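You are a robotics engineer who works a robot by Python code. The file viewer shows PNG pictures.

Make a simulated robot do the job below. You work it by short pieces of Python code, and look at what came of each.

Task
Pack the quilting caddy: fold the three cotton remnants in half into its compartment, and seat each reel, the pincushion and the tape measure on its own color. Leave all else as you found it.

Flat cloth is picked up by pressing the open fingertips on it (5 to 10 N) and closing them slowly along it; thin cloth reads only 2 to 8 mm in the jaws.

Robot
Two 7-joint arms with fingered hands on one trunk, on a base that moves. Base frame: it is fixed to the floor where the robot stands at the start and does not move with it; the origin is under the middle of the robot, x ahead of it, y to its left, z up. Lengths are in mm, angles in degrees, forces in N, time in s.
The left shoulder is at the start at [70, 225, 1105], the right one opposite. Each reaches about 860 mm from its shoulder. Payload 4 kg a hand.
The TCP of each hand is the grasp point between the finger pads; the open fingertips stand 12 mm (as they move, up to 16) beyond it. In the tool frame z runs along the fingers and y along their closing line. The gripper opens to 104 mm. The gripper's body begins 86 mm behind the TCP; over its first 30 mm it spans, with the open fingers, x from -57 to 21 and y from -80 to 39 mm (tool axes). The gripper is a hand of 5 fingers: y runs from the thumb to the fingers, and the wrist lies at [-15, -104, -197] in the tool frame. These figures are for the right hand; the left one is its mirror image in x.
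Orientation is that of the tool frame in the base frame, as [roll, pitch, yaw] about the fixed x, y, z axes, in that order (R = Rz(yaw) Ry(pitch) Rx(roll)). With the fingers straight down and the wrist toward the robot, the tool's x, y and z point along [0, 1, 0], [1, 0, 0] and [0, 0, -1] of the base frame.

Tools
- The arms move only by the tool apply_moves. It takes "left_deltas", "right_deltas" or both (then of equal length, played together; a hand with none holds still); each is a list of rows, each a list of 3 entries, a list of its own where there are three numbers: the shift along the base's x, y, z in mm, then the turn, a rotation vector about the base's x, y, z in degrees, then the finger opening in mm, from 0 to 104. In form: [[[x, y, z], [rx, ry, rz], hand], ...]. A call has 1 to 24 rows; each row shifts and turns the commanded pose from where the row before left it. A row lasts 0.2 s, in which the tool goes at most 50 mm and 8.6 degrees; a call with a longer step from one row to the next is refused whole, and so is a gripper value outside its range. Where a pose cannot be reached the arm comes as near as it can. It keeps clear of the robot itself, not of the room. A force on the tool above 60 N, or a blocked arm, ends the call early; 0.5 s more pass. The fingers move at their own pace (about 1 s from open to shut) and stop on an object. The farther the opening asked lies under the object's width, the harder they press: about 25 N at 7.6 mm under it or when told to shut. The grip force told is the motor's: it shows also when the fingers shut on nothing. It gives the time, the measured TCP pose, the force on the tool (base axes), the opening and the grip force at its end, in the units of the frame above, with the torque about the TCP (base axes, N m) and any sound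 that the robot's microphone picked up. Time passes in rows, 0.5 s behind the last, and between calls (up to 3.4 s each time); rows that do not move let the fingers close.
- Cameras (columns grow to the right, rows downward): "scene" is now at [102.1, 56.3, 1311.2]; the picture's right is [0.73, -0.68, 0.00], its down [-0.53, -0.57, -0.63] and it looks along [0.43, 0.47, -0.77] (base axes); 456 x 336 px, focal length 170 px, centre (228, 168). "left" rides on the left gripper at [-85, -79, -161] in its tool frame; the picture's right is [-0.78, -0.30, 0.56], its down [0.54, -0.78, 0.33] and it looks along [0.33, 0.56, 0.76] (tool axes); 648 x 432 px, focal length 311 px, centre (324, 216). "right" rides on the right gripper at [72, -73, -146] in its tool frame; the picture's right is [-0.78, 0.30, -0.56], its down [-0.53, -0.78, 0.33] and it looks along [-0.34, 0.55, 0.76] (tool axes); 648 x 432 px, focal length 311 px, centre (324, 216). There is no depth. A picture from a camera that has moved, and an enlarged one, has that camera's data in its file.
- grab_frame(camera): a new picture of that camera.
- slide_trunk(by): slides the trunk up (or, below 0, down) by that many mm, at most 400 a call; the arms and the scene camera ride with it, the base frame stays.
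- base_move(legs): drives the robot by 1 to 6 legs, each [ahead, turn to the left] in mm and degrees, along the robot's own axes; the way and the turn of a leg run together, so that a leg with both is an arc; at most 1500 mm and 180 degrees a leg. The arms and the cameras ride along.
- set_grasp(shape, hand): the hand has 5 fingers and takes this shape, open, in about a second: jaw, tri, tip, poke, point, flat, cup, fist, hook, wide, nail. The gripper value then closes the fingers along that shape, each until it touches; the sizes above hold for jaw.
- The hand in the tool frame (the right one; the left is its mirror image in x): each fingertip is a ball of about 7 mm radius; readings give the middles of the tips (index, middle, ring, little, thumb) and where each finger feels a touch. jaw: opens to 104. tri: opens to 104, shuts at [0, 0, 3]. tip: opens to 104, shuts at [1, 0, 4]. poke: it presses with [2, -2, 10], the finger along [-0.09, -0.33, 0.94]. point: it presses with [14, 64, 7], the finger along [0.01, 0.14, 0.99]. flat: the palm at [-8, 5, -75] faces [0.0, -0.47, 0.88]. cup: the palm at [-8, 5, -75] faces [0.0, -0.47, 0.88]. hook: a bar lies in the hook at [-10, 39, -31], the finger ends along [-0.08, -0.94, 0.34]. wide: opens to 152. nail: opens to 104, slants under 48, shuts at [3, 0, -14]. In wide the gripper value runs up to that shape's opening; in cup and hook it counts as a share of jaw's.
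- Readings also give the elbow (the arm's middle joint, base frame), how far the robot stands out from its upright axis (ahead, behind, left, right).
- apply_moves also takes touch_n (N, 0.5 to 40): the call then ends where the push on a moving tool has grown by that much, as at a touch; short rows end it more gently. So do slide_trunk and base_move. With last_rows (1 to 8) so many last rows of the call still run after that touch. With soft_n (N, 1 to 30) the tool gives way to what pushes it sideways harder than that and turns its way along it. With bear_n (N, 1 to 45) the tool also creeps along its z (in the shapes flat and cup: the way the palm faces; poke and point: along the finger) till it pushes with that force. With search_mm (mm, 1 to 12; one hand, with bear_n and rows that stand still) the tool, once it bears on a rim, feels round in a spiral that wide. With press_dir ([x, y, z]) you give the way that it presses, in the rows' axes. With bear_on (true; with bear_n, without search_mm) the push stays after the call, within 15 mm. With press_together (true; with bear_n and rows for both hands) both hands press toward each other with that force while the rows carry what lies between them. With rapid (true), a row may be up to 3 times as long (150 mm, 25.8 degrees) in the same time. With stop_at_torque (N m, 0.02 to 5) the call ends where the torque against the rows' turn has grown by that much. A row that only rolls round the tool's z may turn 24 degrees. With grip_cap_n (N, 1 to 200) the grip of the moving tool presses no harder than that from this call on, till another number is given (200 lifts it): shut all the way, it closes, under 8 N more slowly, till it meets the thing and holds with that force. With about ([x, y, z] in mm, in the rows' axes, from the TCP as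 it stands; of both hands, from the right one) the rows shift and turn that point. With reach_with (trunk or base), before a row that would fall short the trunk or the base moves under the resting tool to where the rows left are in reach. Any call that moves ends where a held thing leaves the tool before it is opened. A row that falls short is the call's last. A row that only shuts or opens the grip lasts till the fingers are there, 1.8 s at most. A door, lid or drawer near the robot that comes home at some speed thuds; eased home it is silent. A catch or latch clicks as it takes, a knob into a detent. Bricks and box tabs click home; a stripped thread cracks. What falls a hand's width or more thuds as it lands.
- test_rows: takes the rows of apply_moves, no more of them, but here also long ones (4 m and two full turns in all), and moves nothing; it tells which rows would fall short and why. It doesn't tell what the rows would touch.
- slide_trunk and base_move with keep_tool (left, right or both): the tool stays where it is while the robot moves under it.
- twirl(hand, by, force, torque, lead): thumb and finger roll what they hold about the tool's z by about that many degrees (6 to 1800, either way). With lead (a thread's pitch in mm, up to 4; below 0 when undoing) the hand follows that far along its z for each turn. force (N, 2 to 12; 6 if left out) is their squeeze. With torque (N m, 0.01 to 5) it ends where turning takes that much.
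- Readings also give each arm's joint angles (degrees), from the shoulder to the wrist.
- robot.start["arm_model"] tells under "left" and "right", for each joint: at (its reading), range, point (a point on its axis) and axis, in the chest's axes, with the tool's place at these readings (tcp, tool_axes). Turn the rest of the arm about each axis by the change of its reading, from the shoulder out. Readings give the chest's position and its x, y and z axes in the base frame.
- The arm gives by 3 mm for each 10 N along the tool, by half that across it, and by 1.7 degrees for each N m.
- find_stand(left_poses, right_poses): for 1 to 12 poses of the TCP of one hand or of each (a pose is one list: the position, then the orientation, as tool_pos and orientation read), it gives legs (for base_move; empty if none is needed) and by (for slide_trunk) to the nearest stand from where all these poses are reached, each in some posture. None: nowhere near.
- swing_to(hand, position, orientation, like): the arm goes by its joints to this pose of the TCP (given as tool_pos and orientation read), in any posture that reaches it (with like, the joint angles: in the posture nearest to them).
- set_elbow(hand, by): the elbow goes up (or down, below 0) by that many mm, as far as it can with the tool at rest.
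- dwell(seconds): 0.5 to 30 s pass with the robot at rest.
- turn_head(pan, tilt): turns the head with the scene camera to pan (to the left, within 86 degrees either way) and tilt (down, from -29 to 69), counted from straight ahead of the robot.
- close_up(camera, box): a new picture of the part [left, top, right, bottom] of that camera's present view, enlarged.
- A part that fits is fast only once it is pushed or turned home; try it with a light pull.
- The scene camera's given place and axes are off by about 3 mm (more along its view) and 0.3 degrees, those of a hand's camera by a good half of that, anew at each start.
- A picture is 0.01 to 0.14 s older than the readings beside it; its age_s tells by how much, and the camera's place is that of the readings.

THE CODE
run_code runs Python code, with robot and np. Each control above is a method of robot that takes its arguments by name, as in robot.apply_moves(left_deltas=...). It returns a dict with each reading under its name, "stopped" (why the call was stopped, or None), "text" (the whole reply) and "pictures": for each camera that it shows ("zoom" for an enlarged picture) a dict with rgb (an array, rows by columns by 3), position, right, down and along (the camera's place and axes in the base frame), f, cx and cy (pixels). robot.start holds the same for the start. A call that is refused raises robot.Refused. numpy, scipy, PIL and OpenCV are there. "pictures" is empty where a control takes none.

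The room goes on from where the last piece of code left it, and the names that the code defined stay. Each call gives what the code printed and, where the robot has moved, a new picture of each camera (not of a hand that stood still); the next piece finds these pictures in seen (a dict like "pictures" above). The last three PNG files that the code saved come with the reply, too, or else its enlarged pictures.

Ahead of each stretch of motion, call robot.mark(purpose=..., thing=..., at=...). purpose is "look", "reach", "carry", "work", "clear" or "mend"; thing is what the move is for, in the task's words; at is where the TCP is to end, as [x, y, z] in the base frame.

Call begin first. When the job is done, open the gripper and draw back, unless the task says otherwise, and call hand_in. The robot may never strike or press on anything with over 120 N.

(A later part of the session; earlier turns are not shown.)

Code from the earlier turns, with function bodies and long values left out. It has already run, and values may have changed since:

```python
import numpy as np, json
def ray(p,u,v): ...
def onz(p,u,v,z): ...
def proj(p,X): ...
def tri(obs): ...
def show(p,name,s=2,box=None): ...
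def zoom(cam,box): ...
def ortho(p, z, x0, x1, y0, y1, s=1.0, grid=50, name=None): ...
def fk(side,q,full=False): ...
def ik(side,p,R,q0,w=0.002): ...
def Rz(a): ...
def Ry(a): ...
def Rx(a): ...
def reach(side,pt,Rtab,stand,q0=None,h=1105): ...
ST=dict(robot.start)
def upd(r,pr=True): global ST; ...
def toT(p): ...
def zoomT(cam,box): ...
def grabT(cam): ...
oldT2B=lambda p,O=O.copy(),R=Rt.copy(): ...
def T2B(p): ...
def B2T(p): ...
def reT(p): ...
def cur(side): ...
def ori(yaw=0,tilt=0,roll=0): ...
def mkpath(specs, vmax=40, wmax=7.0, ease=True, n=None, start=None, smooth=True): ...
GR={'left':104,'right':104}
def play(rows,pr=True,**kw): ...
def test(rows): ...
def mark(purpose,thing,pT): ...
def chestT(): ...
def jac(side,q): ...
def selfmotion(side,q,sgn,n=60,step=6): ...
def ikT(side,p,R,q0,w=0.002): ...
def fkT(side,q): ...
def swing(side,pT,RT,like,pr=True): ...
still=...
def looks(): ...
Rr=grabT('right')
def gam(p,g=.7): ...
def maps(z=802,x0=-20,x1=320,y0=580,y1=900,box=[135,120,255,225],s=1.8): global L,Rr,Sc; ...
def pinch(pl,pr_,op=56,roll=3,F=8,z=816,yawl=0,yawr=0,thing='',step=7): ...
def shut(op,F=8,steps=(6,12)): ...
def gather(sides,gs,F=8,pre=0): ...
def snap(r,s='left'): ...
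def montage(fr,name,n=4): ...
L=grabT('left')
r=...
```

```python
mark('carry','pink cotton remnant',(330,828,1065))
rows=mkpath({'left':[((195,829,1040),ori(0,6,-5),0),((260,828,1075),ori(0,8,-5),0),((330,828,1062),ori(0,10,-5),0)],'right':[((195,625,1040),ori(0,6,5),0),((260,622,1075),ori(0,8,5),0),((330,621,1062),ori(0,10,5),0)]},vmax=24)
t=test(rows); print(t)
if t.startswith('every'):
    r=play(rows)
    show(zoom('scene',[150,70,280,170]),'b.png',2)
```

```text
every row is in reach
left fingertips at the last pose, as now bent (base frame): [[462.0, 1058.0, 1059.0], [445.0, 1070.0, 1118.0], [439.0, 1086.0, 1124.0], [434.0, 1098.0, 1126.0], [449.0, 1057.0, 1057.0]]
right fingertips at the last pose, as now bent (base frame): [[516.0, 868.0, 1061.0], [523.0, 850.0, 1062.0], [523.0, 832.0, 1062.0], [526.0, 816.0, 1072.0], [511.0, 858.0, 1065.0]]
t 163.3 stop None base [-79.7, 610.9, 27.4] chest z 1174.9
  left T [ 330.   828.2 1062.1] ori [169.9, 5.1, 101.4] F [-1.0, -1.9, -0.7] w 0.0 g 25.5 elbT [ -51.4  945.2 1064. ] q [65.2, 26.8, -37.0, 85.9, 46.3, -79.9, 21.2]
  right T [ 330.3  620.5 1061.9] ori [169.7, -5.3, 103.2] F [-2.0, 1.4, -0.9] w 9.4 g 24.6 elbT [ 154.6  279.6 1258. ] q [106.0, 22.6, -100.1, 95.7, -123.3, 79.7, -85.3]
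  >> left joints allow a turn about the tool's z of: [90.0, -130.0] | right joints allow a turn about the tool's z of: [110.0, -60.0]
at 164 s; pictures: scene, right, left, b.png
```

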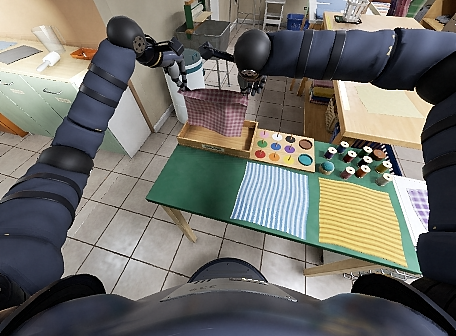

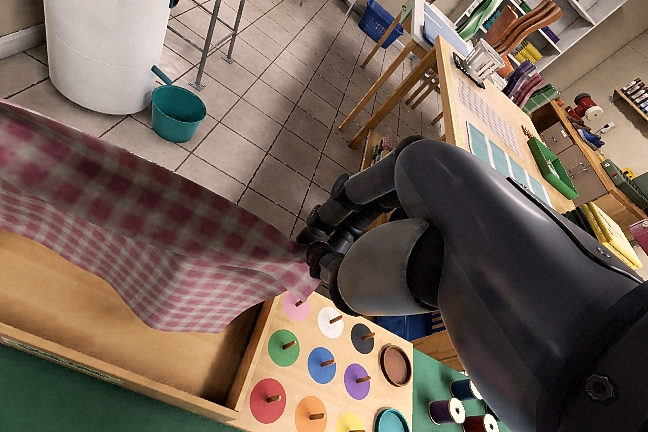

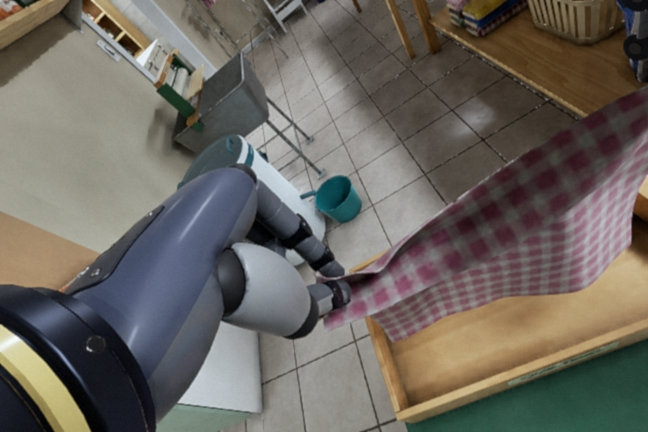

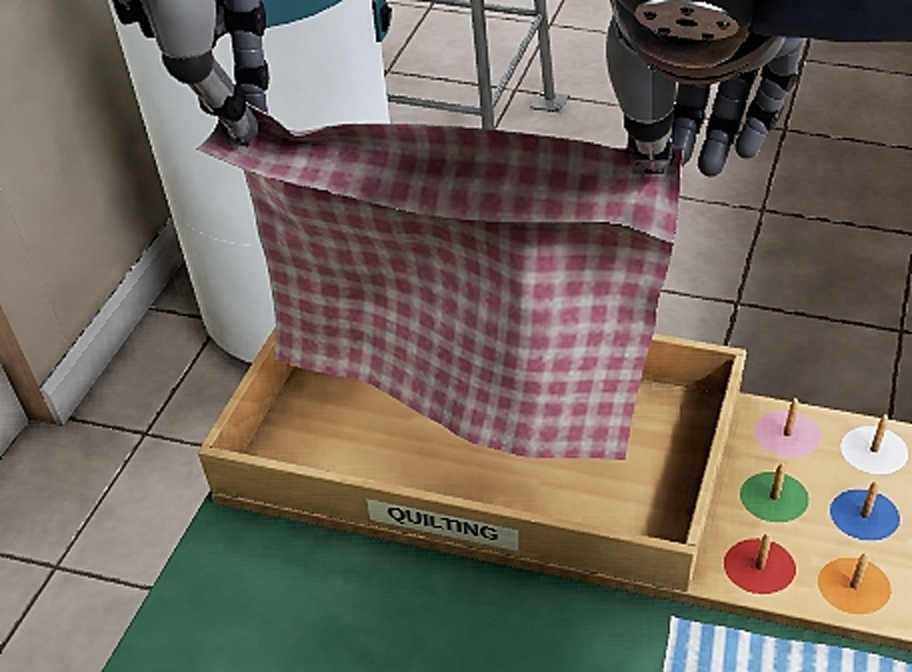

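```python
for _ in range(4): robot.grab_frame(camera='left')
Lz=zoomT('left',[300,170,648,402]); Rz_=zoomT('right',[0,150,348,382]); Sc=zoomT('scene',[170,75,270,149])
show(gam(Lz),'a.png',1.5); show(gam(Rz_),'b.png',1.5); show(gam(Sc),'c.png',2)
```

```text
at 165 s; pictures: a.png, b.png, c.png
```

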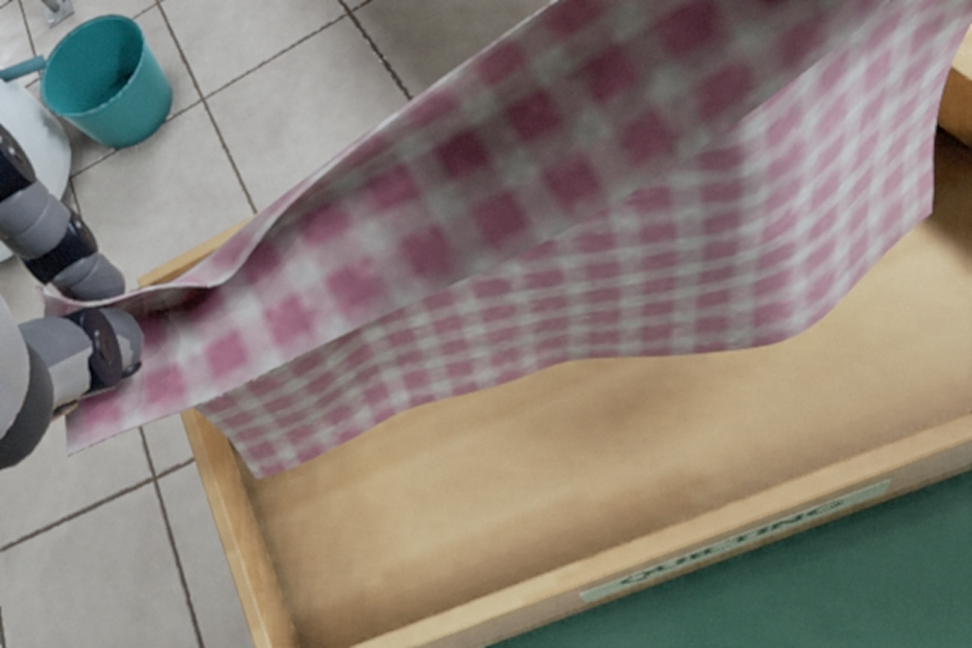

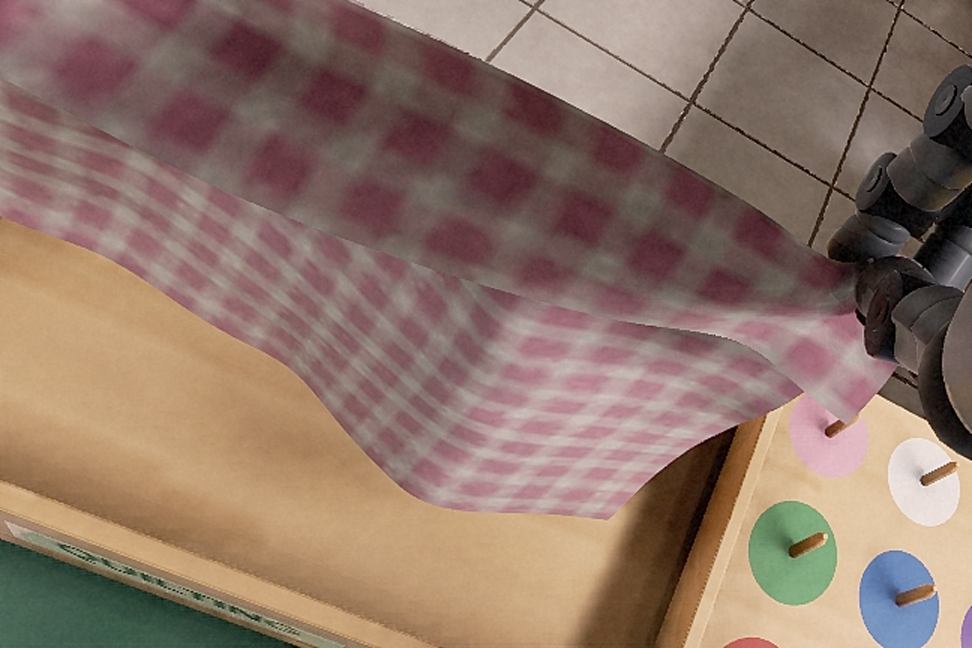

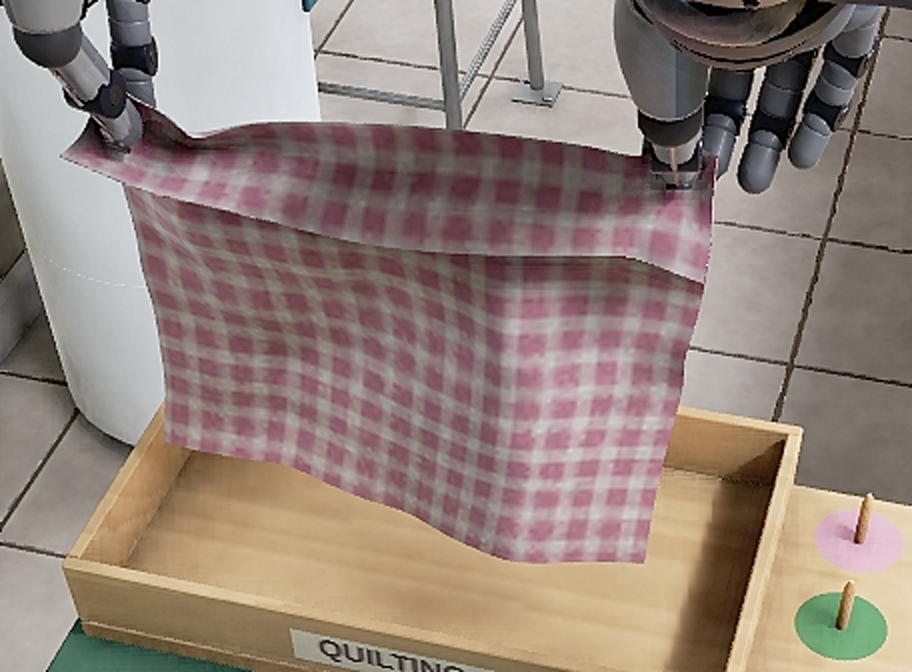

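```python
print('BL',tri([(Lz,259/1.5,478/1.5),(Sc,166/2,442/2)]))
print('BR',tri([(Lz,931/1.5,213/1.5),(Rz_,610/1.5,519/1.5),(Sc,644/2,564/2)]))
print('Bbend',tri([(Lz,785/1.5,340/1.5),(Rz_,425/1.5,502/1.5),(Sc,515/2,560/2)]))
print('TL',tri([(Lz,67/1.5,456/1.5),(Sc,60/2,156/2)]))
print('TR',tri([(Rz_,846/1.5,424/1.5),(Sc,705/2,285/2)]))
for s in ('left','right'):
    p,R=cur(s); print(s,[p+R@np.array(t) for t in ST[s+'_fingertips']])
```

```text
BL (array([343.7, 857.4, 877.1]), array([1., 1.]))
BR (array([338.5, 620. , 863.7]), array([0.9, 0.5, 0.7]))
Bbend (array([319.8, 678.4, 867.8]), array([0.1, 1. , 1. ]))
TL (array([ 303.4,  848. , 1048.6]), array([0.6, 0.6]))
TR (array([ 328.3,  604.9, 1021.3]), array([0.2, 0.2]))
left [array([ 331.2,  826. , 1059.4]), array([ 316.4,  842.5, 1118. ]), array([ 314.4,  859.2, 1124.3]), array([ 312.8,  870.9, 1126.3]), array([ 318.9,  827.4, 1056.9])]
right [array([ 344.7,  629.3, 1061.1]), array([ 347.4,  609.9, 1061.9]), array([ 343.1,  593.1, 1062.1]), array([ 344. ,  576.3, 1072.8]), array([ 336.7,  619.9, 1064.4])]
at 165 s; pictures: none, as the robot has not moved
```

```python
mark('work','pink cotton remnant',(436,826,893))
rows=mkpath({'left':[((312,826,1025),None,0),((322,826,997),None,0),((380,826,945),None,0),((436,826,888),None,0)],
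             'right':[((312,619,1035),None,0),((322,619,1006),None,0),((380,619,953),None,0),((436,619,896),None,0)]},vmax=18)
t=test(rows); print(t)
if t.startswith('every'):
    r=play(rows)
    BOX=[165,100,265,174]
    maps(z=812,x0=260,x1=500,y0=560,y1=900,box=BOX,s=1.9); show(gam(Sc),'a.png',2)
```

```text
every row is in reach
left fingertips at the last pose, as now bent (base frame): [[566.0, 1078.0, 885.0], [549.0, 1091.0, 943.0], [543.0, 1107.0, 950.0], [538.0, 1118.0, 952.0], [554.0, 1077.0, 883.0]]
right fingertips at the last pose, as now bent (base frame): [[620.0, 888.0, 895.0], [627.0, 870.0, 896.0], [627.0, 853.0, 895.0], [630.0, 837.0, 906.0], [614.0, 879.0, 899.0]]
t 168.2 stop None base [-79.7, 610.9, 27.4] chest z 1174.9
  left T [436.7 826.  887.4] ori [169.9, 5.2, 101.4] F [0.0, -0.4, -1.2] w 0.0 g 24.8 elbT [ -10.3  865.7 1039. ] q [62.8, 10.9, -41.0, 45.2, 42.8, -49.6, 4.4]
  right T [436.2 619.5 895.7] ori [169.7, -5.3, 103.1] F [-1.3, 0.7, -0.9] w 9.4 g 24.5 elbT [ 165.4  320.3 1160. ] q [88.4, 16.0, -107.6, 68.4, -134.9, 57.5, -88.7]
  >> left joints allow a turn about the tool's z of: [30.0, -70.0] | right joints allow a turn about the tool's z of: [60.0, -40.0]
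at 168 s; pictures: scene, right, left, b.png, c.png, a.png
```

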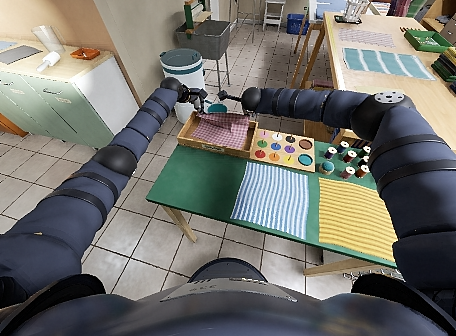

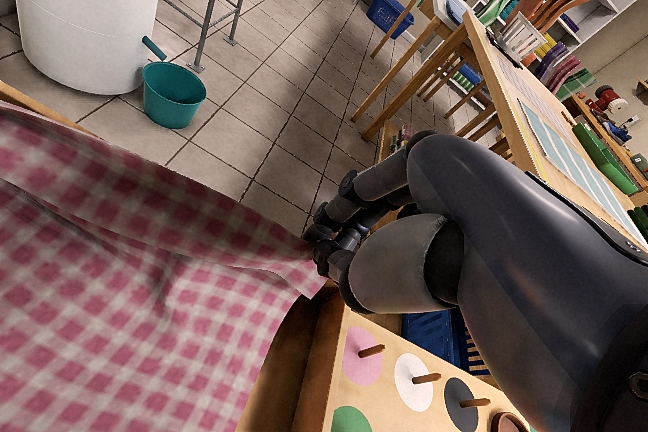

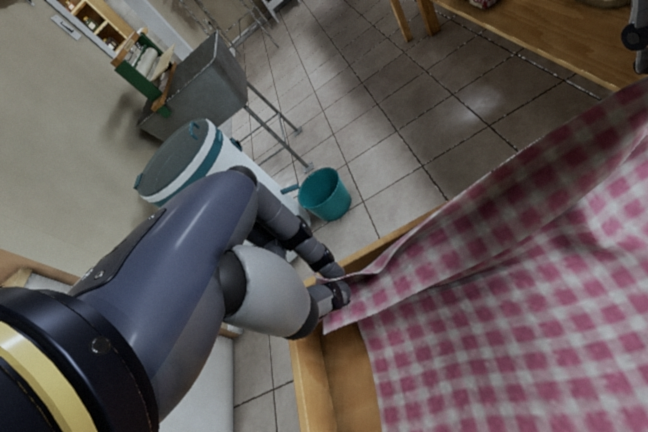

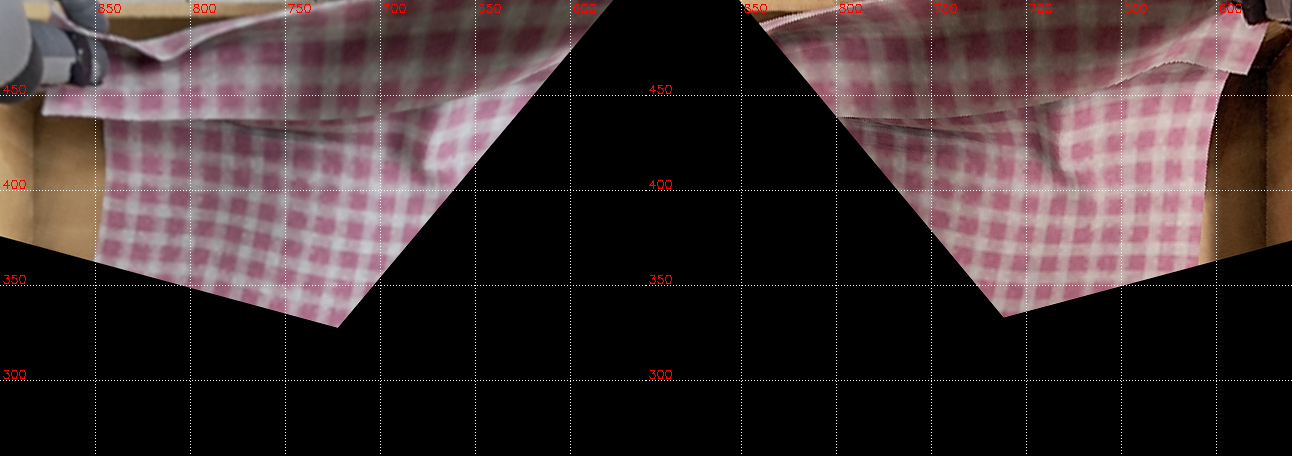

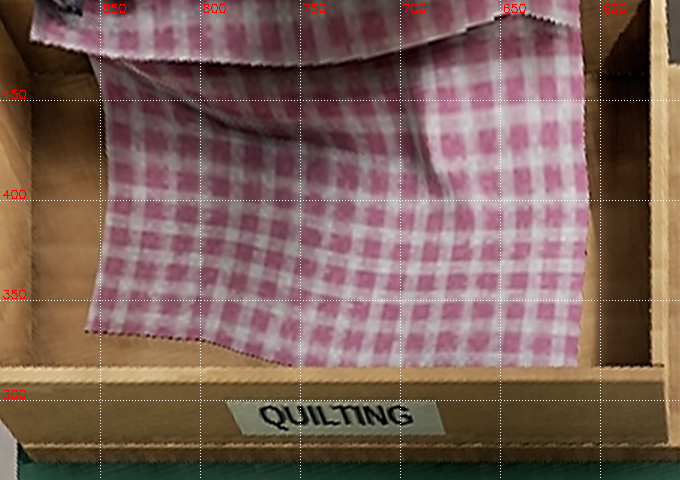

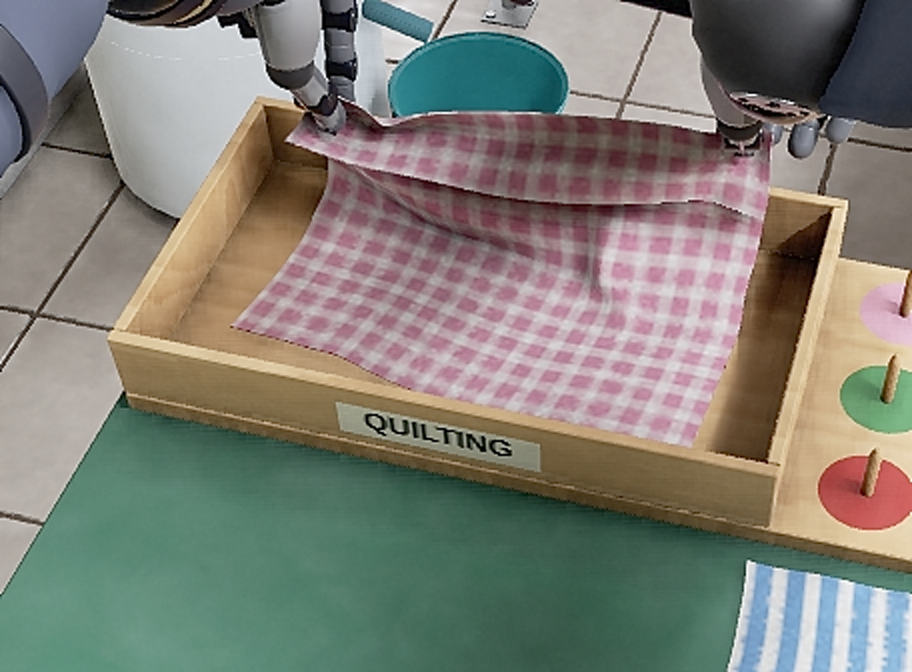

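```python
mark('work','pink cotton remnant',(400,828,828))
rows=mkpath({'left':[((428,826,872),ori(2,7,-5),0),((398,827,850),ori(4,3,-5),0),((400,828,828),ori(5,0,-5),0)],
             'right':[((402,620,884),ori(0,7,5),0),((352,623,857),ori(0,3,5),0),((356,623,829),ori(0,0,5),0)]},vmax=14)
t=test(rows); print(t)
if t.startswith('every'):
    r=play(rows)
    maps(z=813,x0=260,x1=500,y0=560,y1=900,box=BOX,s=1.9); show(gam(Sc),'a.png',2)
```

```text
every row is in reach
left fingertips at the last pose, as now bent (base frame): [[530.0, 1072.0, 825.0], [521.0, 1086.0, 885.0], [515.0, 1102.0, 892.0], [510.0, 1113.0, 895.0], [517.0, 1070.0, 825.0]]
right fingertips at the last pose, as now bent (base frame): [[541.0, 875.0, 826.0], [548.0, 857.0, 826.0], [547.0, 839.0, 827.0], [553.0, 824.0, 837.0], [536.0, 865.0, 831.0]]
t 170.9 stop None base [-79.7, 610.9, 27.4] chest z 1175.6
  left T [399.1 828.7 828.4] ori [179.9, 4.8, 106.9] F [0.3, -2.1, -0.5] w 0.0 g 25.6 elbT [ -17.8  864.3 1025. ] q [60.0, 11.2, -44.3, 45.0, 40.1, -55.2, 11.9]
  right T [355.  624.2 831. ] ori [179.7, -4.6, 102.5] F [-1.9, 4.3, 3.7] w 9.4 g 25.0 elbT [ 163.4  315.6 1136. ] q [84.0, 16.7, -108.3, 76.9, -131.8, 61.8, -84.6]
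  >> right_touch: [-, -, -, [-49.7, 22.1, -23.7], -] | left joints allow a turn about the tool's z of: [30.0, -60.0] | right joints allow a turn about the tool's z of: [70.0, -50.0]
at 171 s; pictures: scene, right, left, b.png, c.png, a.png
```

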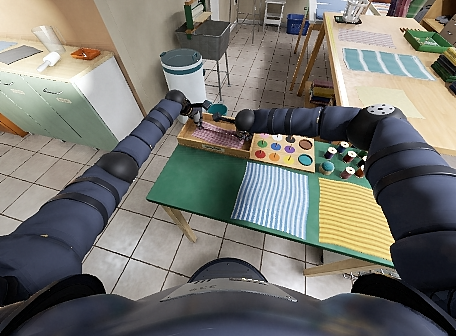

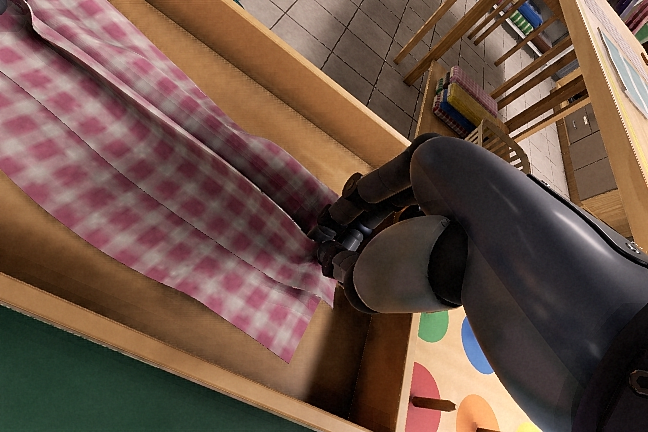

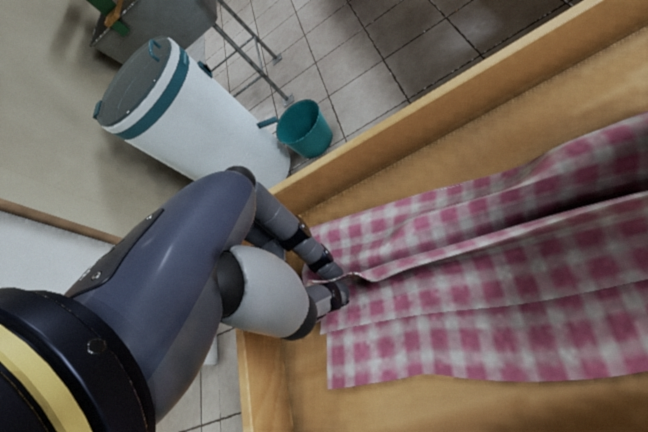

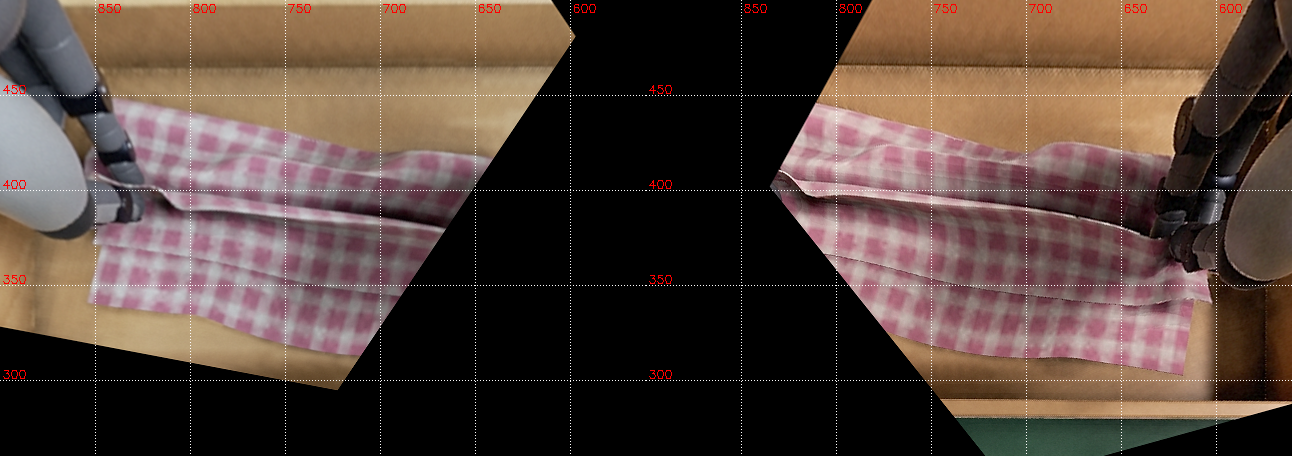

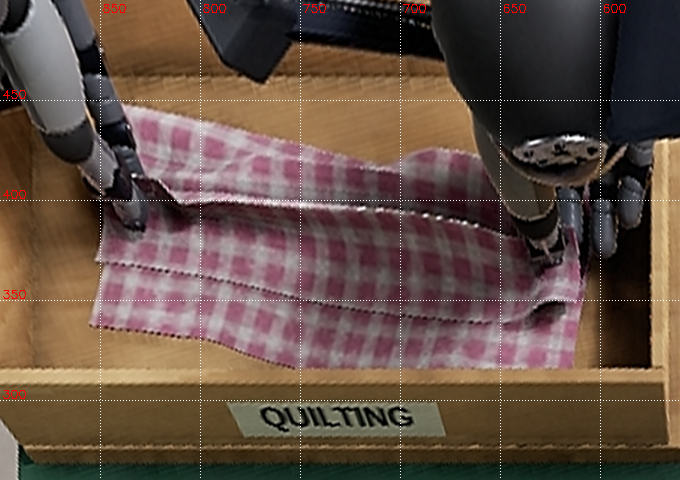

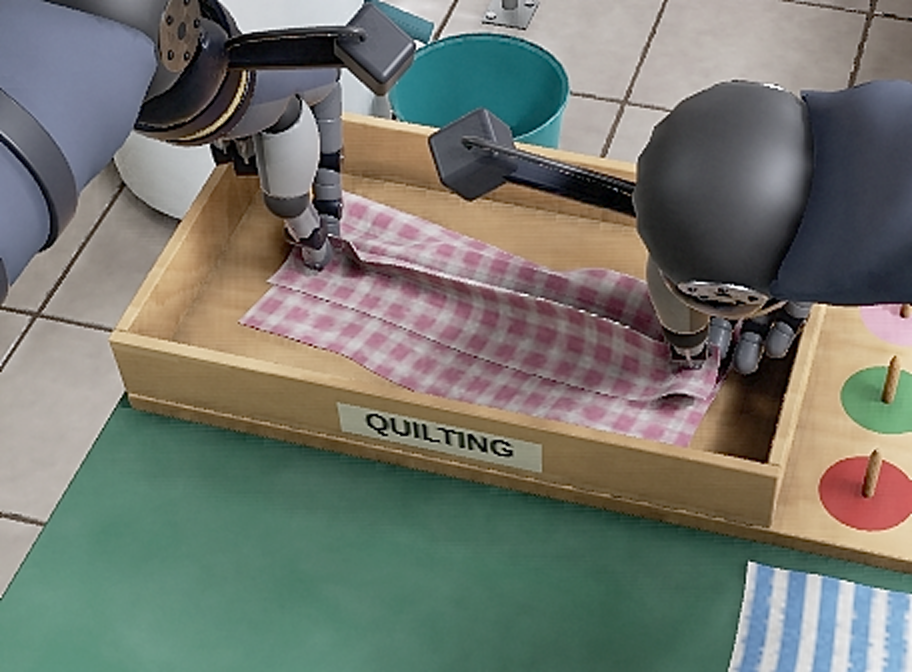

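```python
mark('clear','pink cotton remnant',(340,828,930))
r=play(mkpath({'left':[((397,828,828),None,12),((395,828,830),None,44)],'right':[((353,628,832),None,14),((351,629,834),None,44)]},n=3,ease=False),pr=False)
r=play(mkpath({'left':[((393,828,870),None,50),((350,826,925),ori(0,0,-5),60)],'right':[((350,629,870),None,50),((320,615,925),ori(0,0,5),60)]},vmax=25))
maps(z=813,x0=260,x1=500,y0=560,y1=900,box=BOX,s=1.9); show(gam(Sc),'a.png',2)
```

```text
>> left joints allow a turn about the tool's z of: [30.0, -60.0] | right joints allow a turn about the tool's z of: [70.0, -50.0]
t 173.8 stop None base [-79.7, 610.9, 27.4] chest z 1175.5
  left T [349.3 826.4 924.7] ori [-180.0, 5.0, 102.7] F [0.7, 0.8, -1.1] w 59.0 g 0.2 elbT [ -46.8  914.5 1028. ] q [59.0, 21.2, -41.2, 71.0, 43.5, -72.8, 16.1]
  right T [319.9 615.2 925.9] ori [179.8, -4.9, 102.3] F [0.3, 0.6, -3.4] w 59.0 g 0.0 elbT [ 164.9  284.6 1190. ] q [93.6, 22.2, -104.4, 92.0, -125.7, 72.3, -83.4]
  >> left joints allow a turn about the tool's z of: [60.0, -100.0] | right joints allow a turn about the tool's z of: [100.0, -60.0]
at 174 s; pictures: scene, right, left, b.png, c.png, a.png
```

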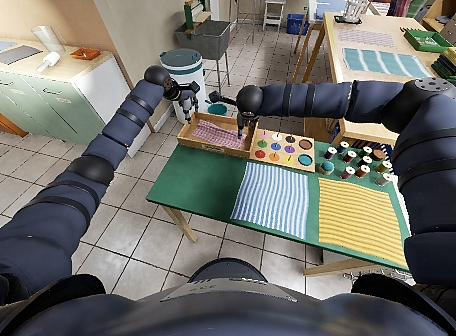

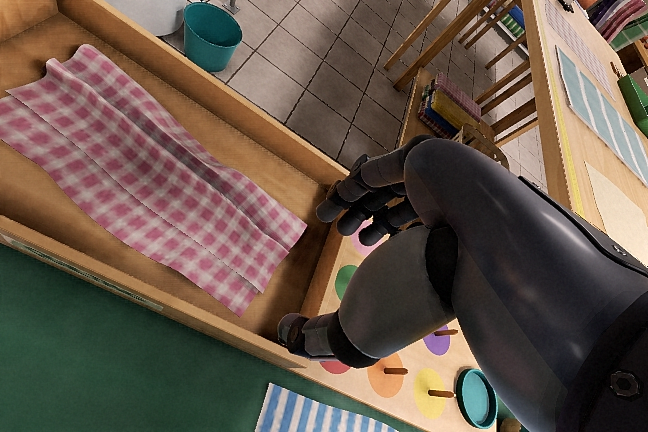

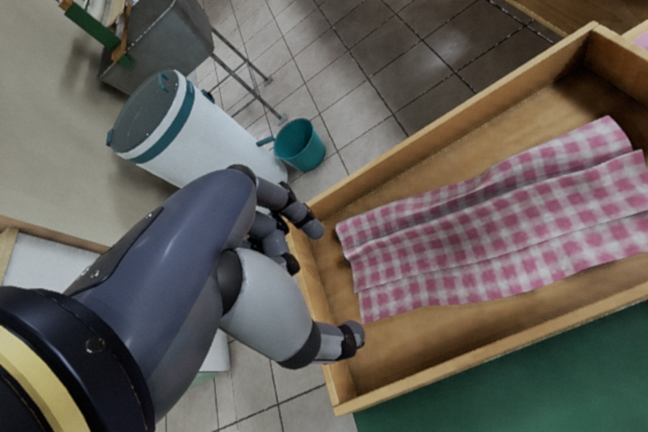

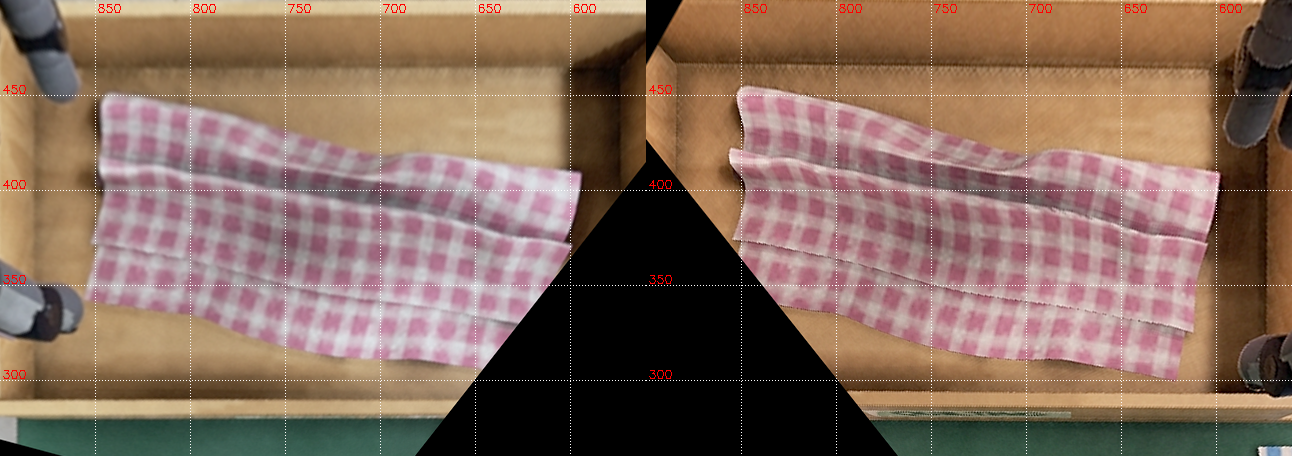

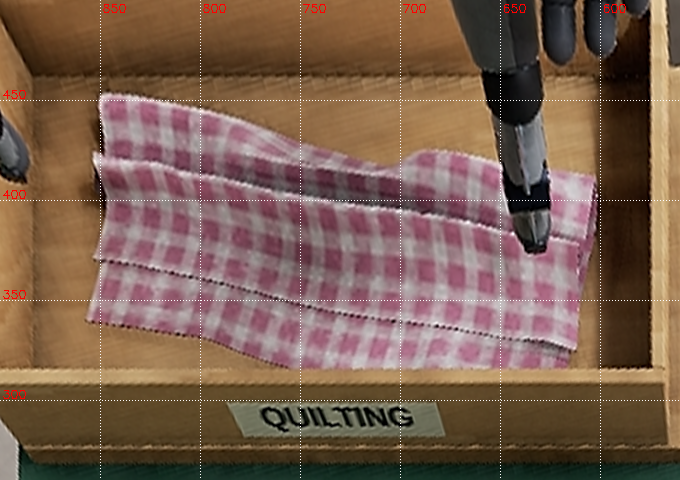

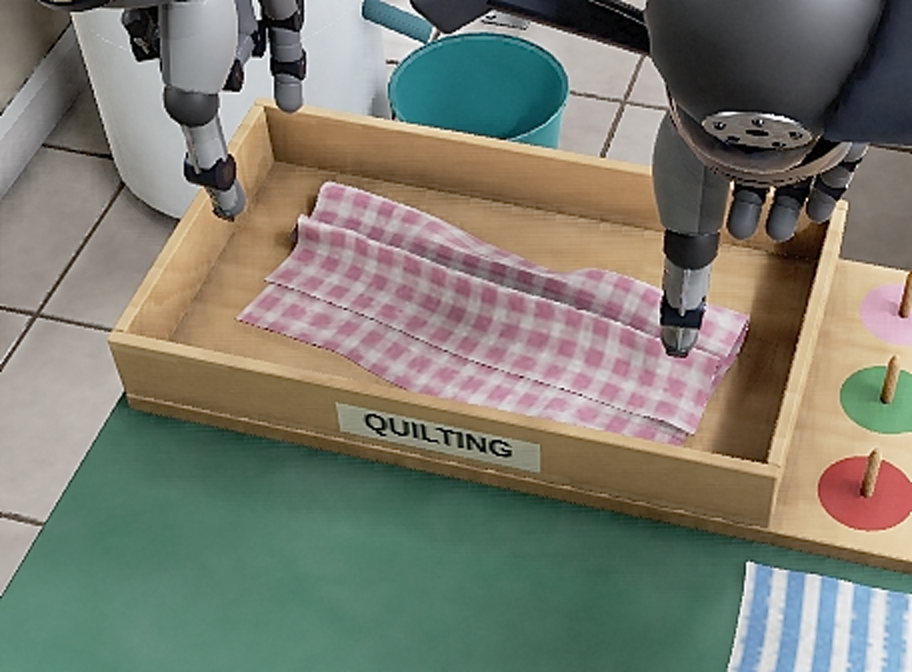

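```python
maps(z=813,x0=260,x1=500,y0=560,y1=900,box=BOX,s=1.9)
Lz=zoomT('left',[320,90,648,340]); Rz_=zoomT('right',[0,30,340,330])
show(gam(Lz),'a.png',1.5)
print(ST['clock'],cur('left')[0],cur('right')[0],GR)
print('fold L',tri([(L,338,222),(Rr,84,44)]),'ridge L',tri([(L,345,254),(Rr,50,58)]))
print('fold R',tri([(L,609,115),(Rr,307,224)]),'ridge R',tri([(L,641,149),(Rr,290,250)]))
```

```text
173.8 [349.3 826.4 924.7] [319.9 615.2 925.9] {'left': 60.0, 'right': 60.0}
fold L (array([431.3, 832.7, 841.6]), array([2.2, 2.2])) ridge L (array([399.8, 837.3, 841.7]), array([0.7, 0.7]))
fold R (array([400.2, 603.3, 828.9]), array([0.4, 0.4])) ridge R (array([364.2, 610.3, 833. ]), array([0.3, 0.3]))
at 174 s; pictures: b.png, c.png, a.png
```

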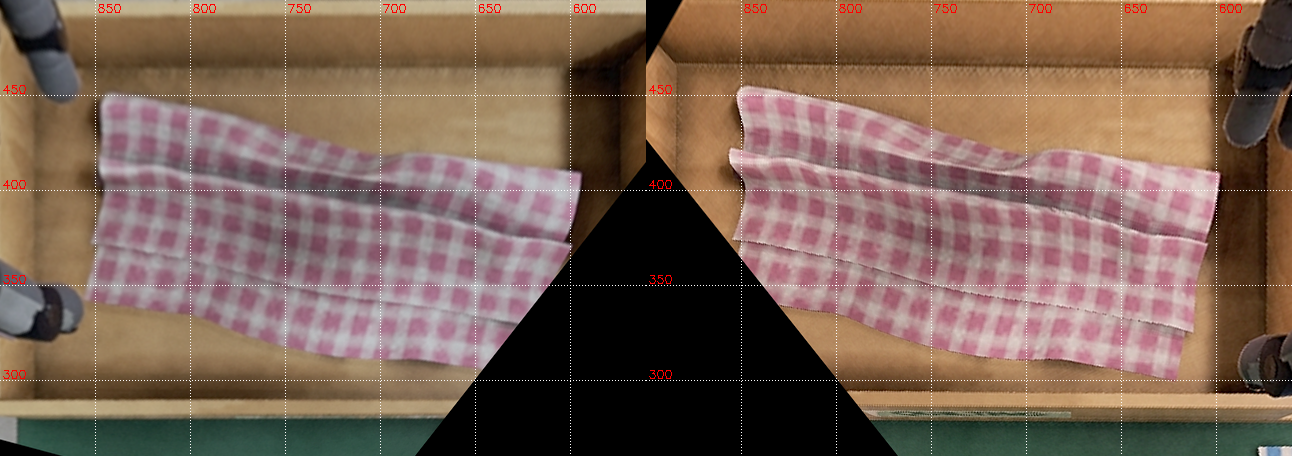

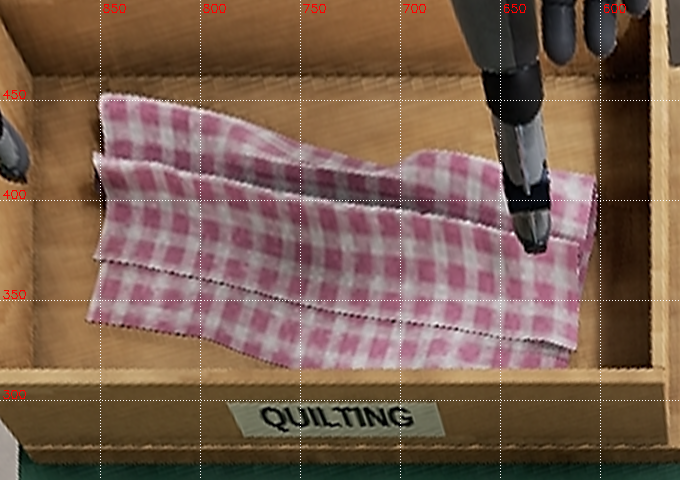

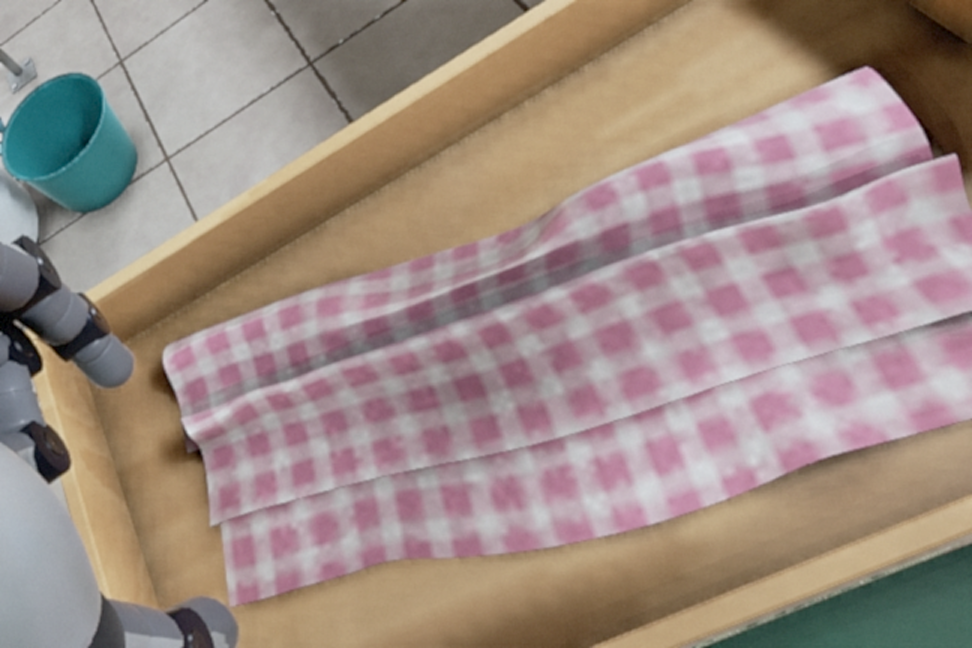

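```python
mark('work','pink cotton remnant',(356,826,824))
r=upd(robot.set_grasp(shape='tip',hand='right'),False); GR['right']=100
rows=mkpath({'left':[((380,824,870),ori(6,-3,-7),8),((385,824,830),None,4)],'right':[((350,642,870),ori(4,-7,7),8),((354,642,830),None,4)]},vmax=20,n=7)
t=test(rows); print(t)
if t.startswith('every'):
    r=play(rows)
    r=play({'left_deltas':still(4,4),'right_deltas':still(4,4)},bear_n=4)
    pl,_=cur('left'); pr_,_=cur('right')
    r=play(mkpath({'left':[(pl+[-30,3,0],None,4)],'right':[(pr_+[-26,4,0],None,4)]},n=6,ease=False),bear_n=4)
    maps(z=813,x0=260,x1=500,y0=560,y1=900,box=BOX,s=1.9); show(gam(Sc),'a.png',2)
```

```text
every row is in reach
left fingertips at the last pose, as now bent (base frame): [[550.0, 1077.0, 824.0], [509.0, 1080.0, 876.0], [501.0, 1095.0, 882.0], [497.0, 1107.0, 888.0], [479.0, 1054.0, 829.0]]
right fingertips at the last pose, as now bent (base frame): [[579.0, 898.0, 821.0], [528.0, 868.0, 873.0], [530.0, 851.0, 881.0], [533.0, 839.0, 884.0], [466.0, 866.0, 837.0]]
t 176.7 stop None base [-79.7, 610.9, 27.4] chest z 1175.5
  left T [385.2 824.  829.2] ori [-177.1, 7.0, 108.4] F [1.3, 0.0, -1.0] w 6.1 g 0.1 elbT [ -23.   868.5 1019. ] q [58.6, 12.1, -42.2, 48.3, 40.2, -59.8, 13.7]
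  right T [353.9 641.8 830.1] ori [-172.6, -7.2, 105.1] F [-0.7, 0.8, 0.1] w 5.0 g 0.1 elbT [ 162.1  324.1 1130. ] q [82.8, 15.2, -104.5, 69.8, -120.6, 57.7, -97.1]
  >> left joints allow a turn about the tool's z of: [30.0, -60.0] | right joints allow a turn about the tool's z of: [60.0, -40.0]
t 178.0 stop None base [-79.7, 610.9, 27.4] chest z 1175.7
  left T [385.  822.4 825.8] ori [-177.5, 7.0, 108.3] F [1.2, 2.1, 2.6] w 4.0 g 0.0 elbT [ -23.4  866.5 1017. ] q [58.2, 11.9, -42.2, 48.1, 39.9, -59.0, 13.7]
  right T [353.4 642.4 826.6] ori [-172.8, -7.3, 105.0] F [0.8, 0.4, 2.6] w 3.2 g 0.0 elbT [ 162.4  325.  1128. ] q [82.4, 15.0, -104.6, 69.4, -121.2, 57.3, -96.7]
  >> left_mean force: [0.72, 1.73, 0.87] | right_mean force: [-0.22, 0.76, 1.02] | left joints allow a turn about the tool's z of: [30.0, -60.0] | right joints allow a turn about the tool's z of: [60.0, -40.0]
t 179.7 stop None base [-79.7, 610.9, 27.4] chest z 1175.4
  left T [355.7 824.7 825.8] ori [-177.6, 7.1, 108.3] F [0.1, -0.4, 3.7] w 4.0 g 0.1 elbT [-51.1 889.9 996. ] q [53.2, 17.1, -41.7, 60.6, 38.8, -62.9, 18.0]
  right T [327.4 645.7 826.2] ori [-172.8, -7.2, 105.0] F [1.1, 1.7, 1.5] w 6.1 g 0.1 elbT [ 162.3  319.9 1130. ] q [82.8, 15.9, -105.3, 75.7, -123.8, 59.8, -91.3]
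  >> left joints allow a turn about the tool's z of: [50.0, -80.0] | right joints allow a turn about the tool's z of: [70.0, -40.0]
at 180 s; pictures: scene, right, left, b.png, c.png, a.png
```

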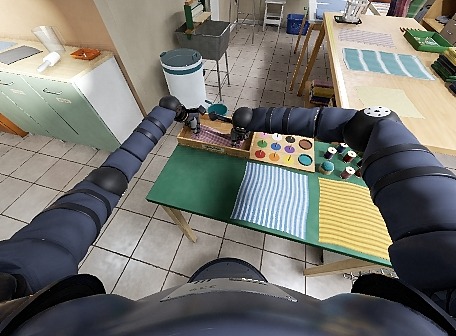

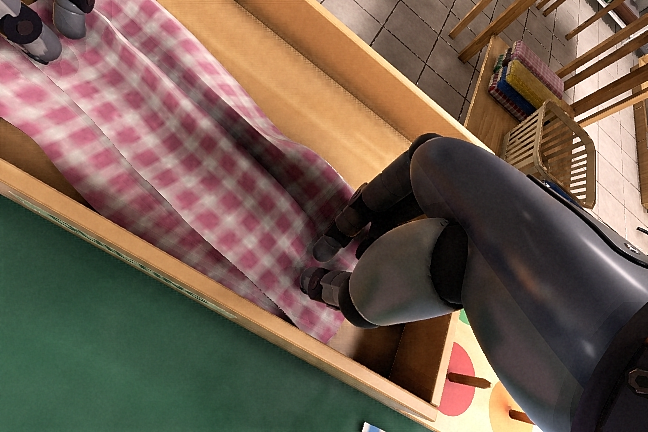

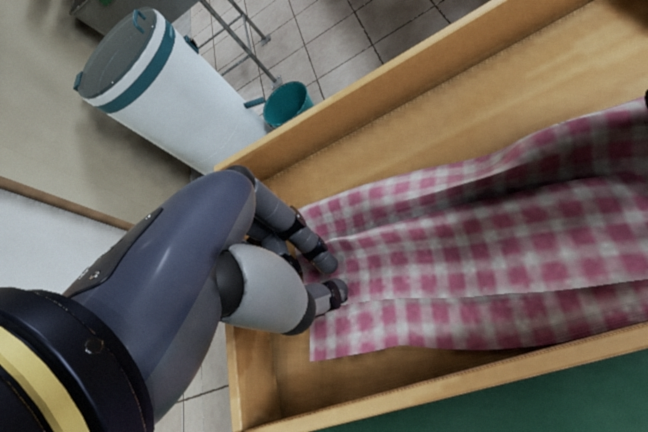

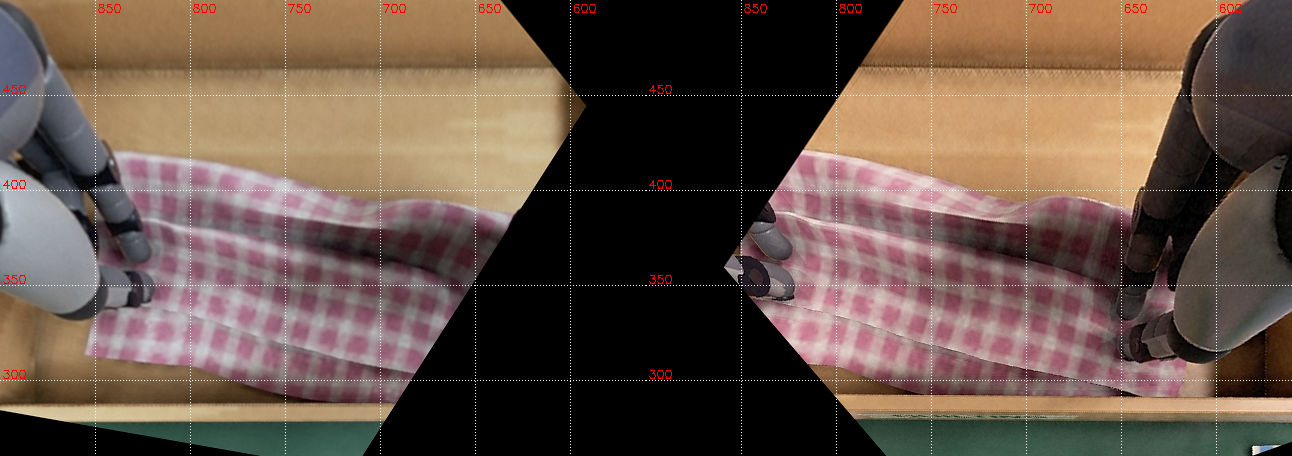

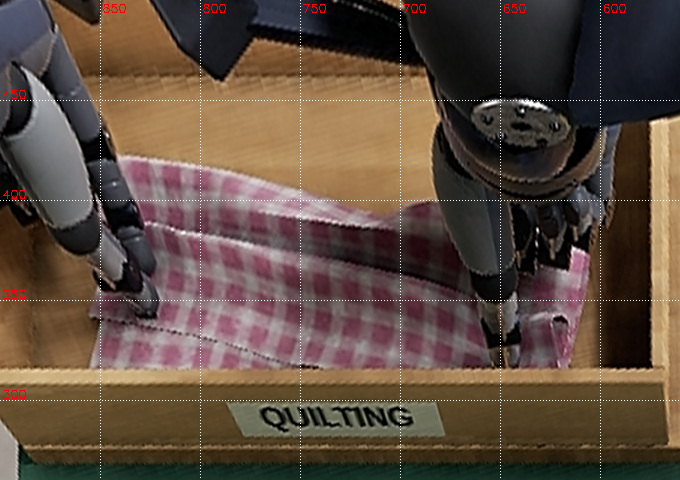

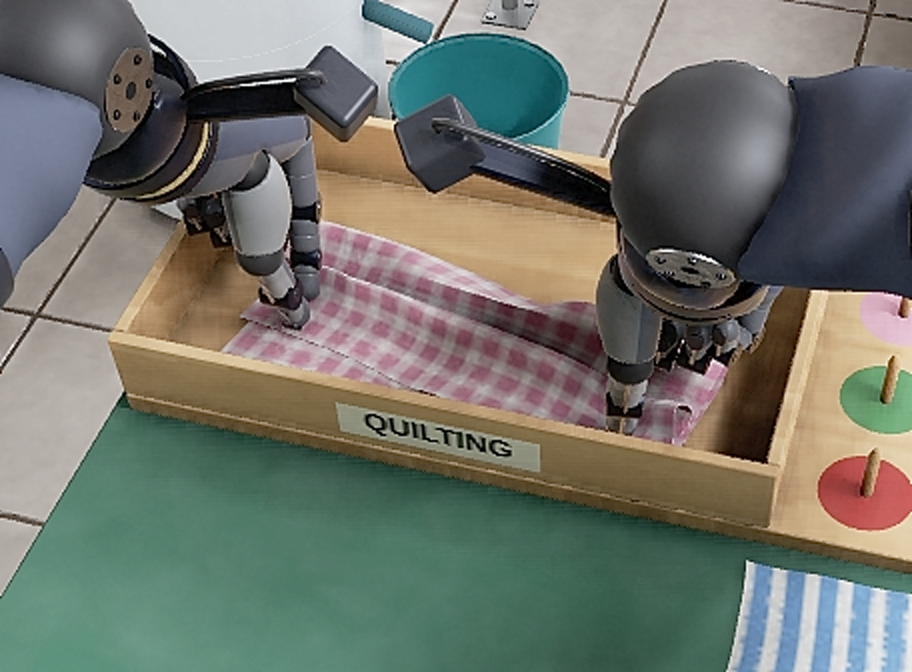

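```python
pl,_=cur('left'); pr_,_=cur('right')
mark('mend','pink cotton remnant',pl+[10,0,0])
r=play(mkpath({'left':[(pl+[10,1,0],ori(1,-3,-7),4)],'right':[(pr_+[44,-4,0],ori(-1,-5,7),4)]},n=7,ease=False),bear_n=4)
pl,_=cur('left'); pr_,_=cur('right')
r=play(mkpath({'left':[(pl+[0,0,14],None,4),(pl+[14,0,36],None,28)],'right':[(pr_+[0,0,14],None,4),(pr_+[10,0,36],None,28)]},n=4,ease=False))
maps(z=813,x0=260,x1=500,y0=560,y1=900,box=BOX,s=1.9); show(gam(Sc),'a.png',2)
```

```text
t 181.9 stop None base [-79.7, 610.9, 27.4] chest z 1175.5
  left T [363.8 825.5 826.4] ori [-176.8, 6.8, 103.5] F [-1.9, 0.2, 3.3] w 2.9 g 0.0 elbT [ -37.5  881.8 1008. ] q [55.9, 15.1, -41.6, 53.8, 43.3, -61.6, 9.0]
  right T [368.5 643.6 825. ] ori [-175.4, -7.1, 101.0] F [-4.3, 1.1, 6.2] w 1.8 g 0.2 elbT [ 161.   337.6 1124. ] q [81.9, 12.8, -105.1, 65.9, -124.0, 58.2, -92.5]
  >> left joints allow a turn about the tool's z of: [40.0, -70.0] | right joints allow a turn about the tool's z of: [50.0, -40.0]
t 183.2 stop None base [-79.7, 610.9, 27.4] chest z 1175.5
  left T [378.3 825.7 857.1] ori [-176.4, 6.9, 103.5] F [-0.6, 1.0, 0.0] w 24.5 g 0.1 elbT [ -23.   877.7 1027. ] q [60.1, 13.6, -41.0, 51.1, 44.0, -64.4, 8.2]
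  right T [379.9 642.9 855.9] ori [-175.3, -6.9, 100.9] F [-1.4, 0.4, -2.8] w 27.0 g 0.0 elbT [ 163.6  335.  1141. ] q [84.8, 13.4, -103.7, 66.0, -121.0, 60.2, -95.4]
  >> left joints allow a turn about the tool's z of: [30.0, -70.0] | right joints allow a turn about the tool's z of: [50.0, -50.0]
at 183 s; pictures: scene, right, left, b.png, c.png, a.png
```

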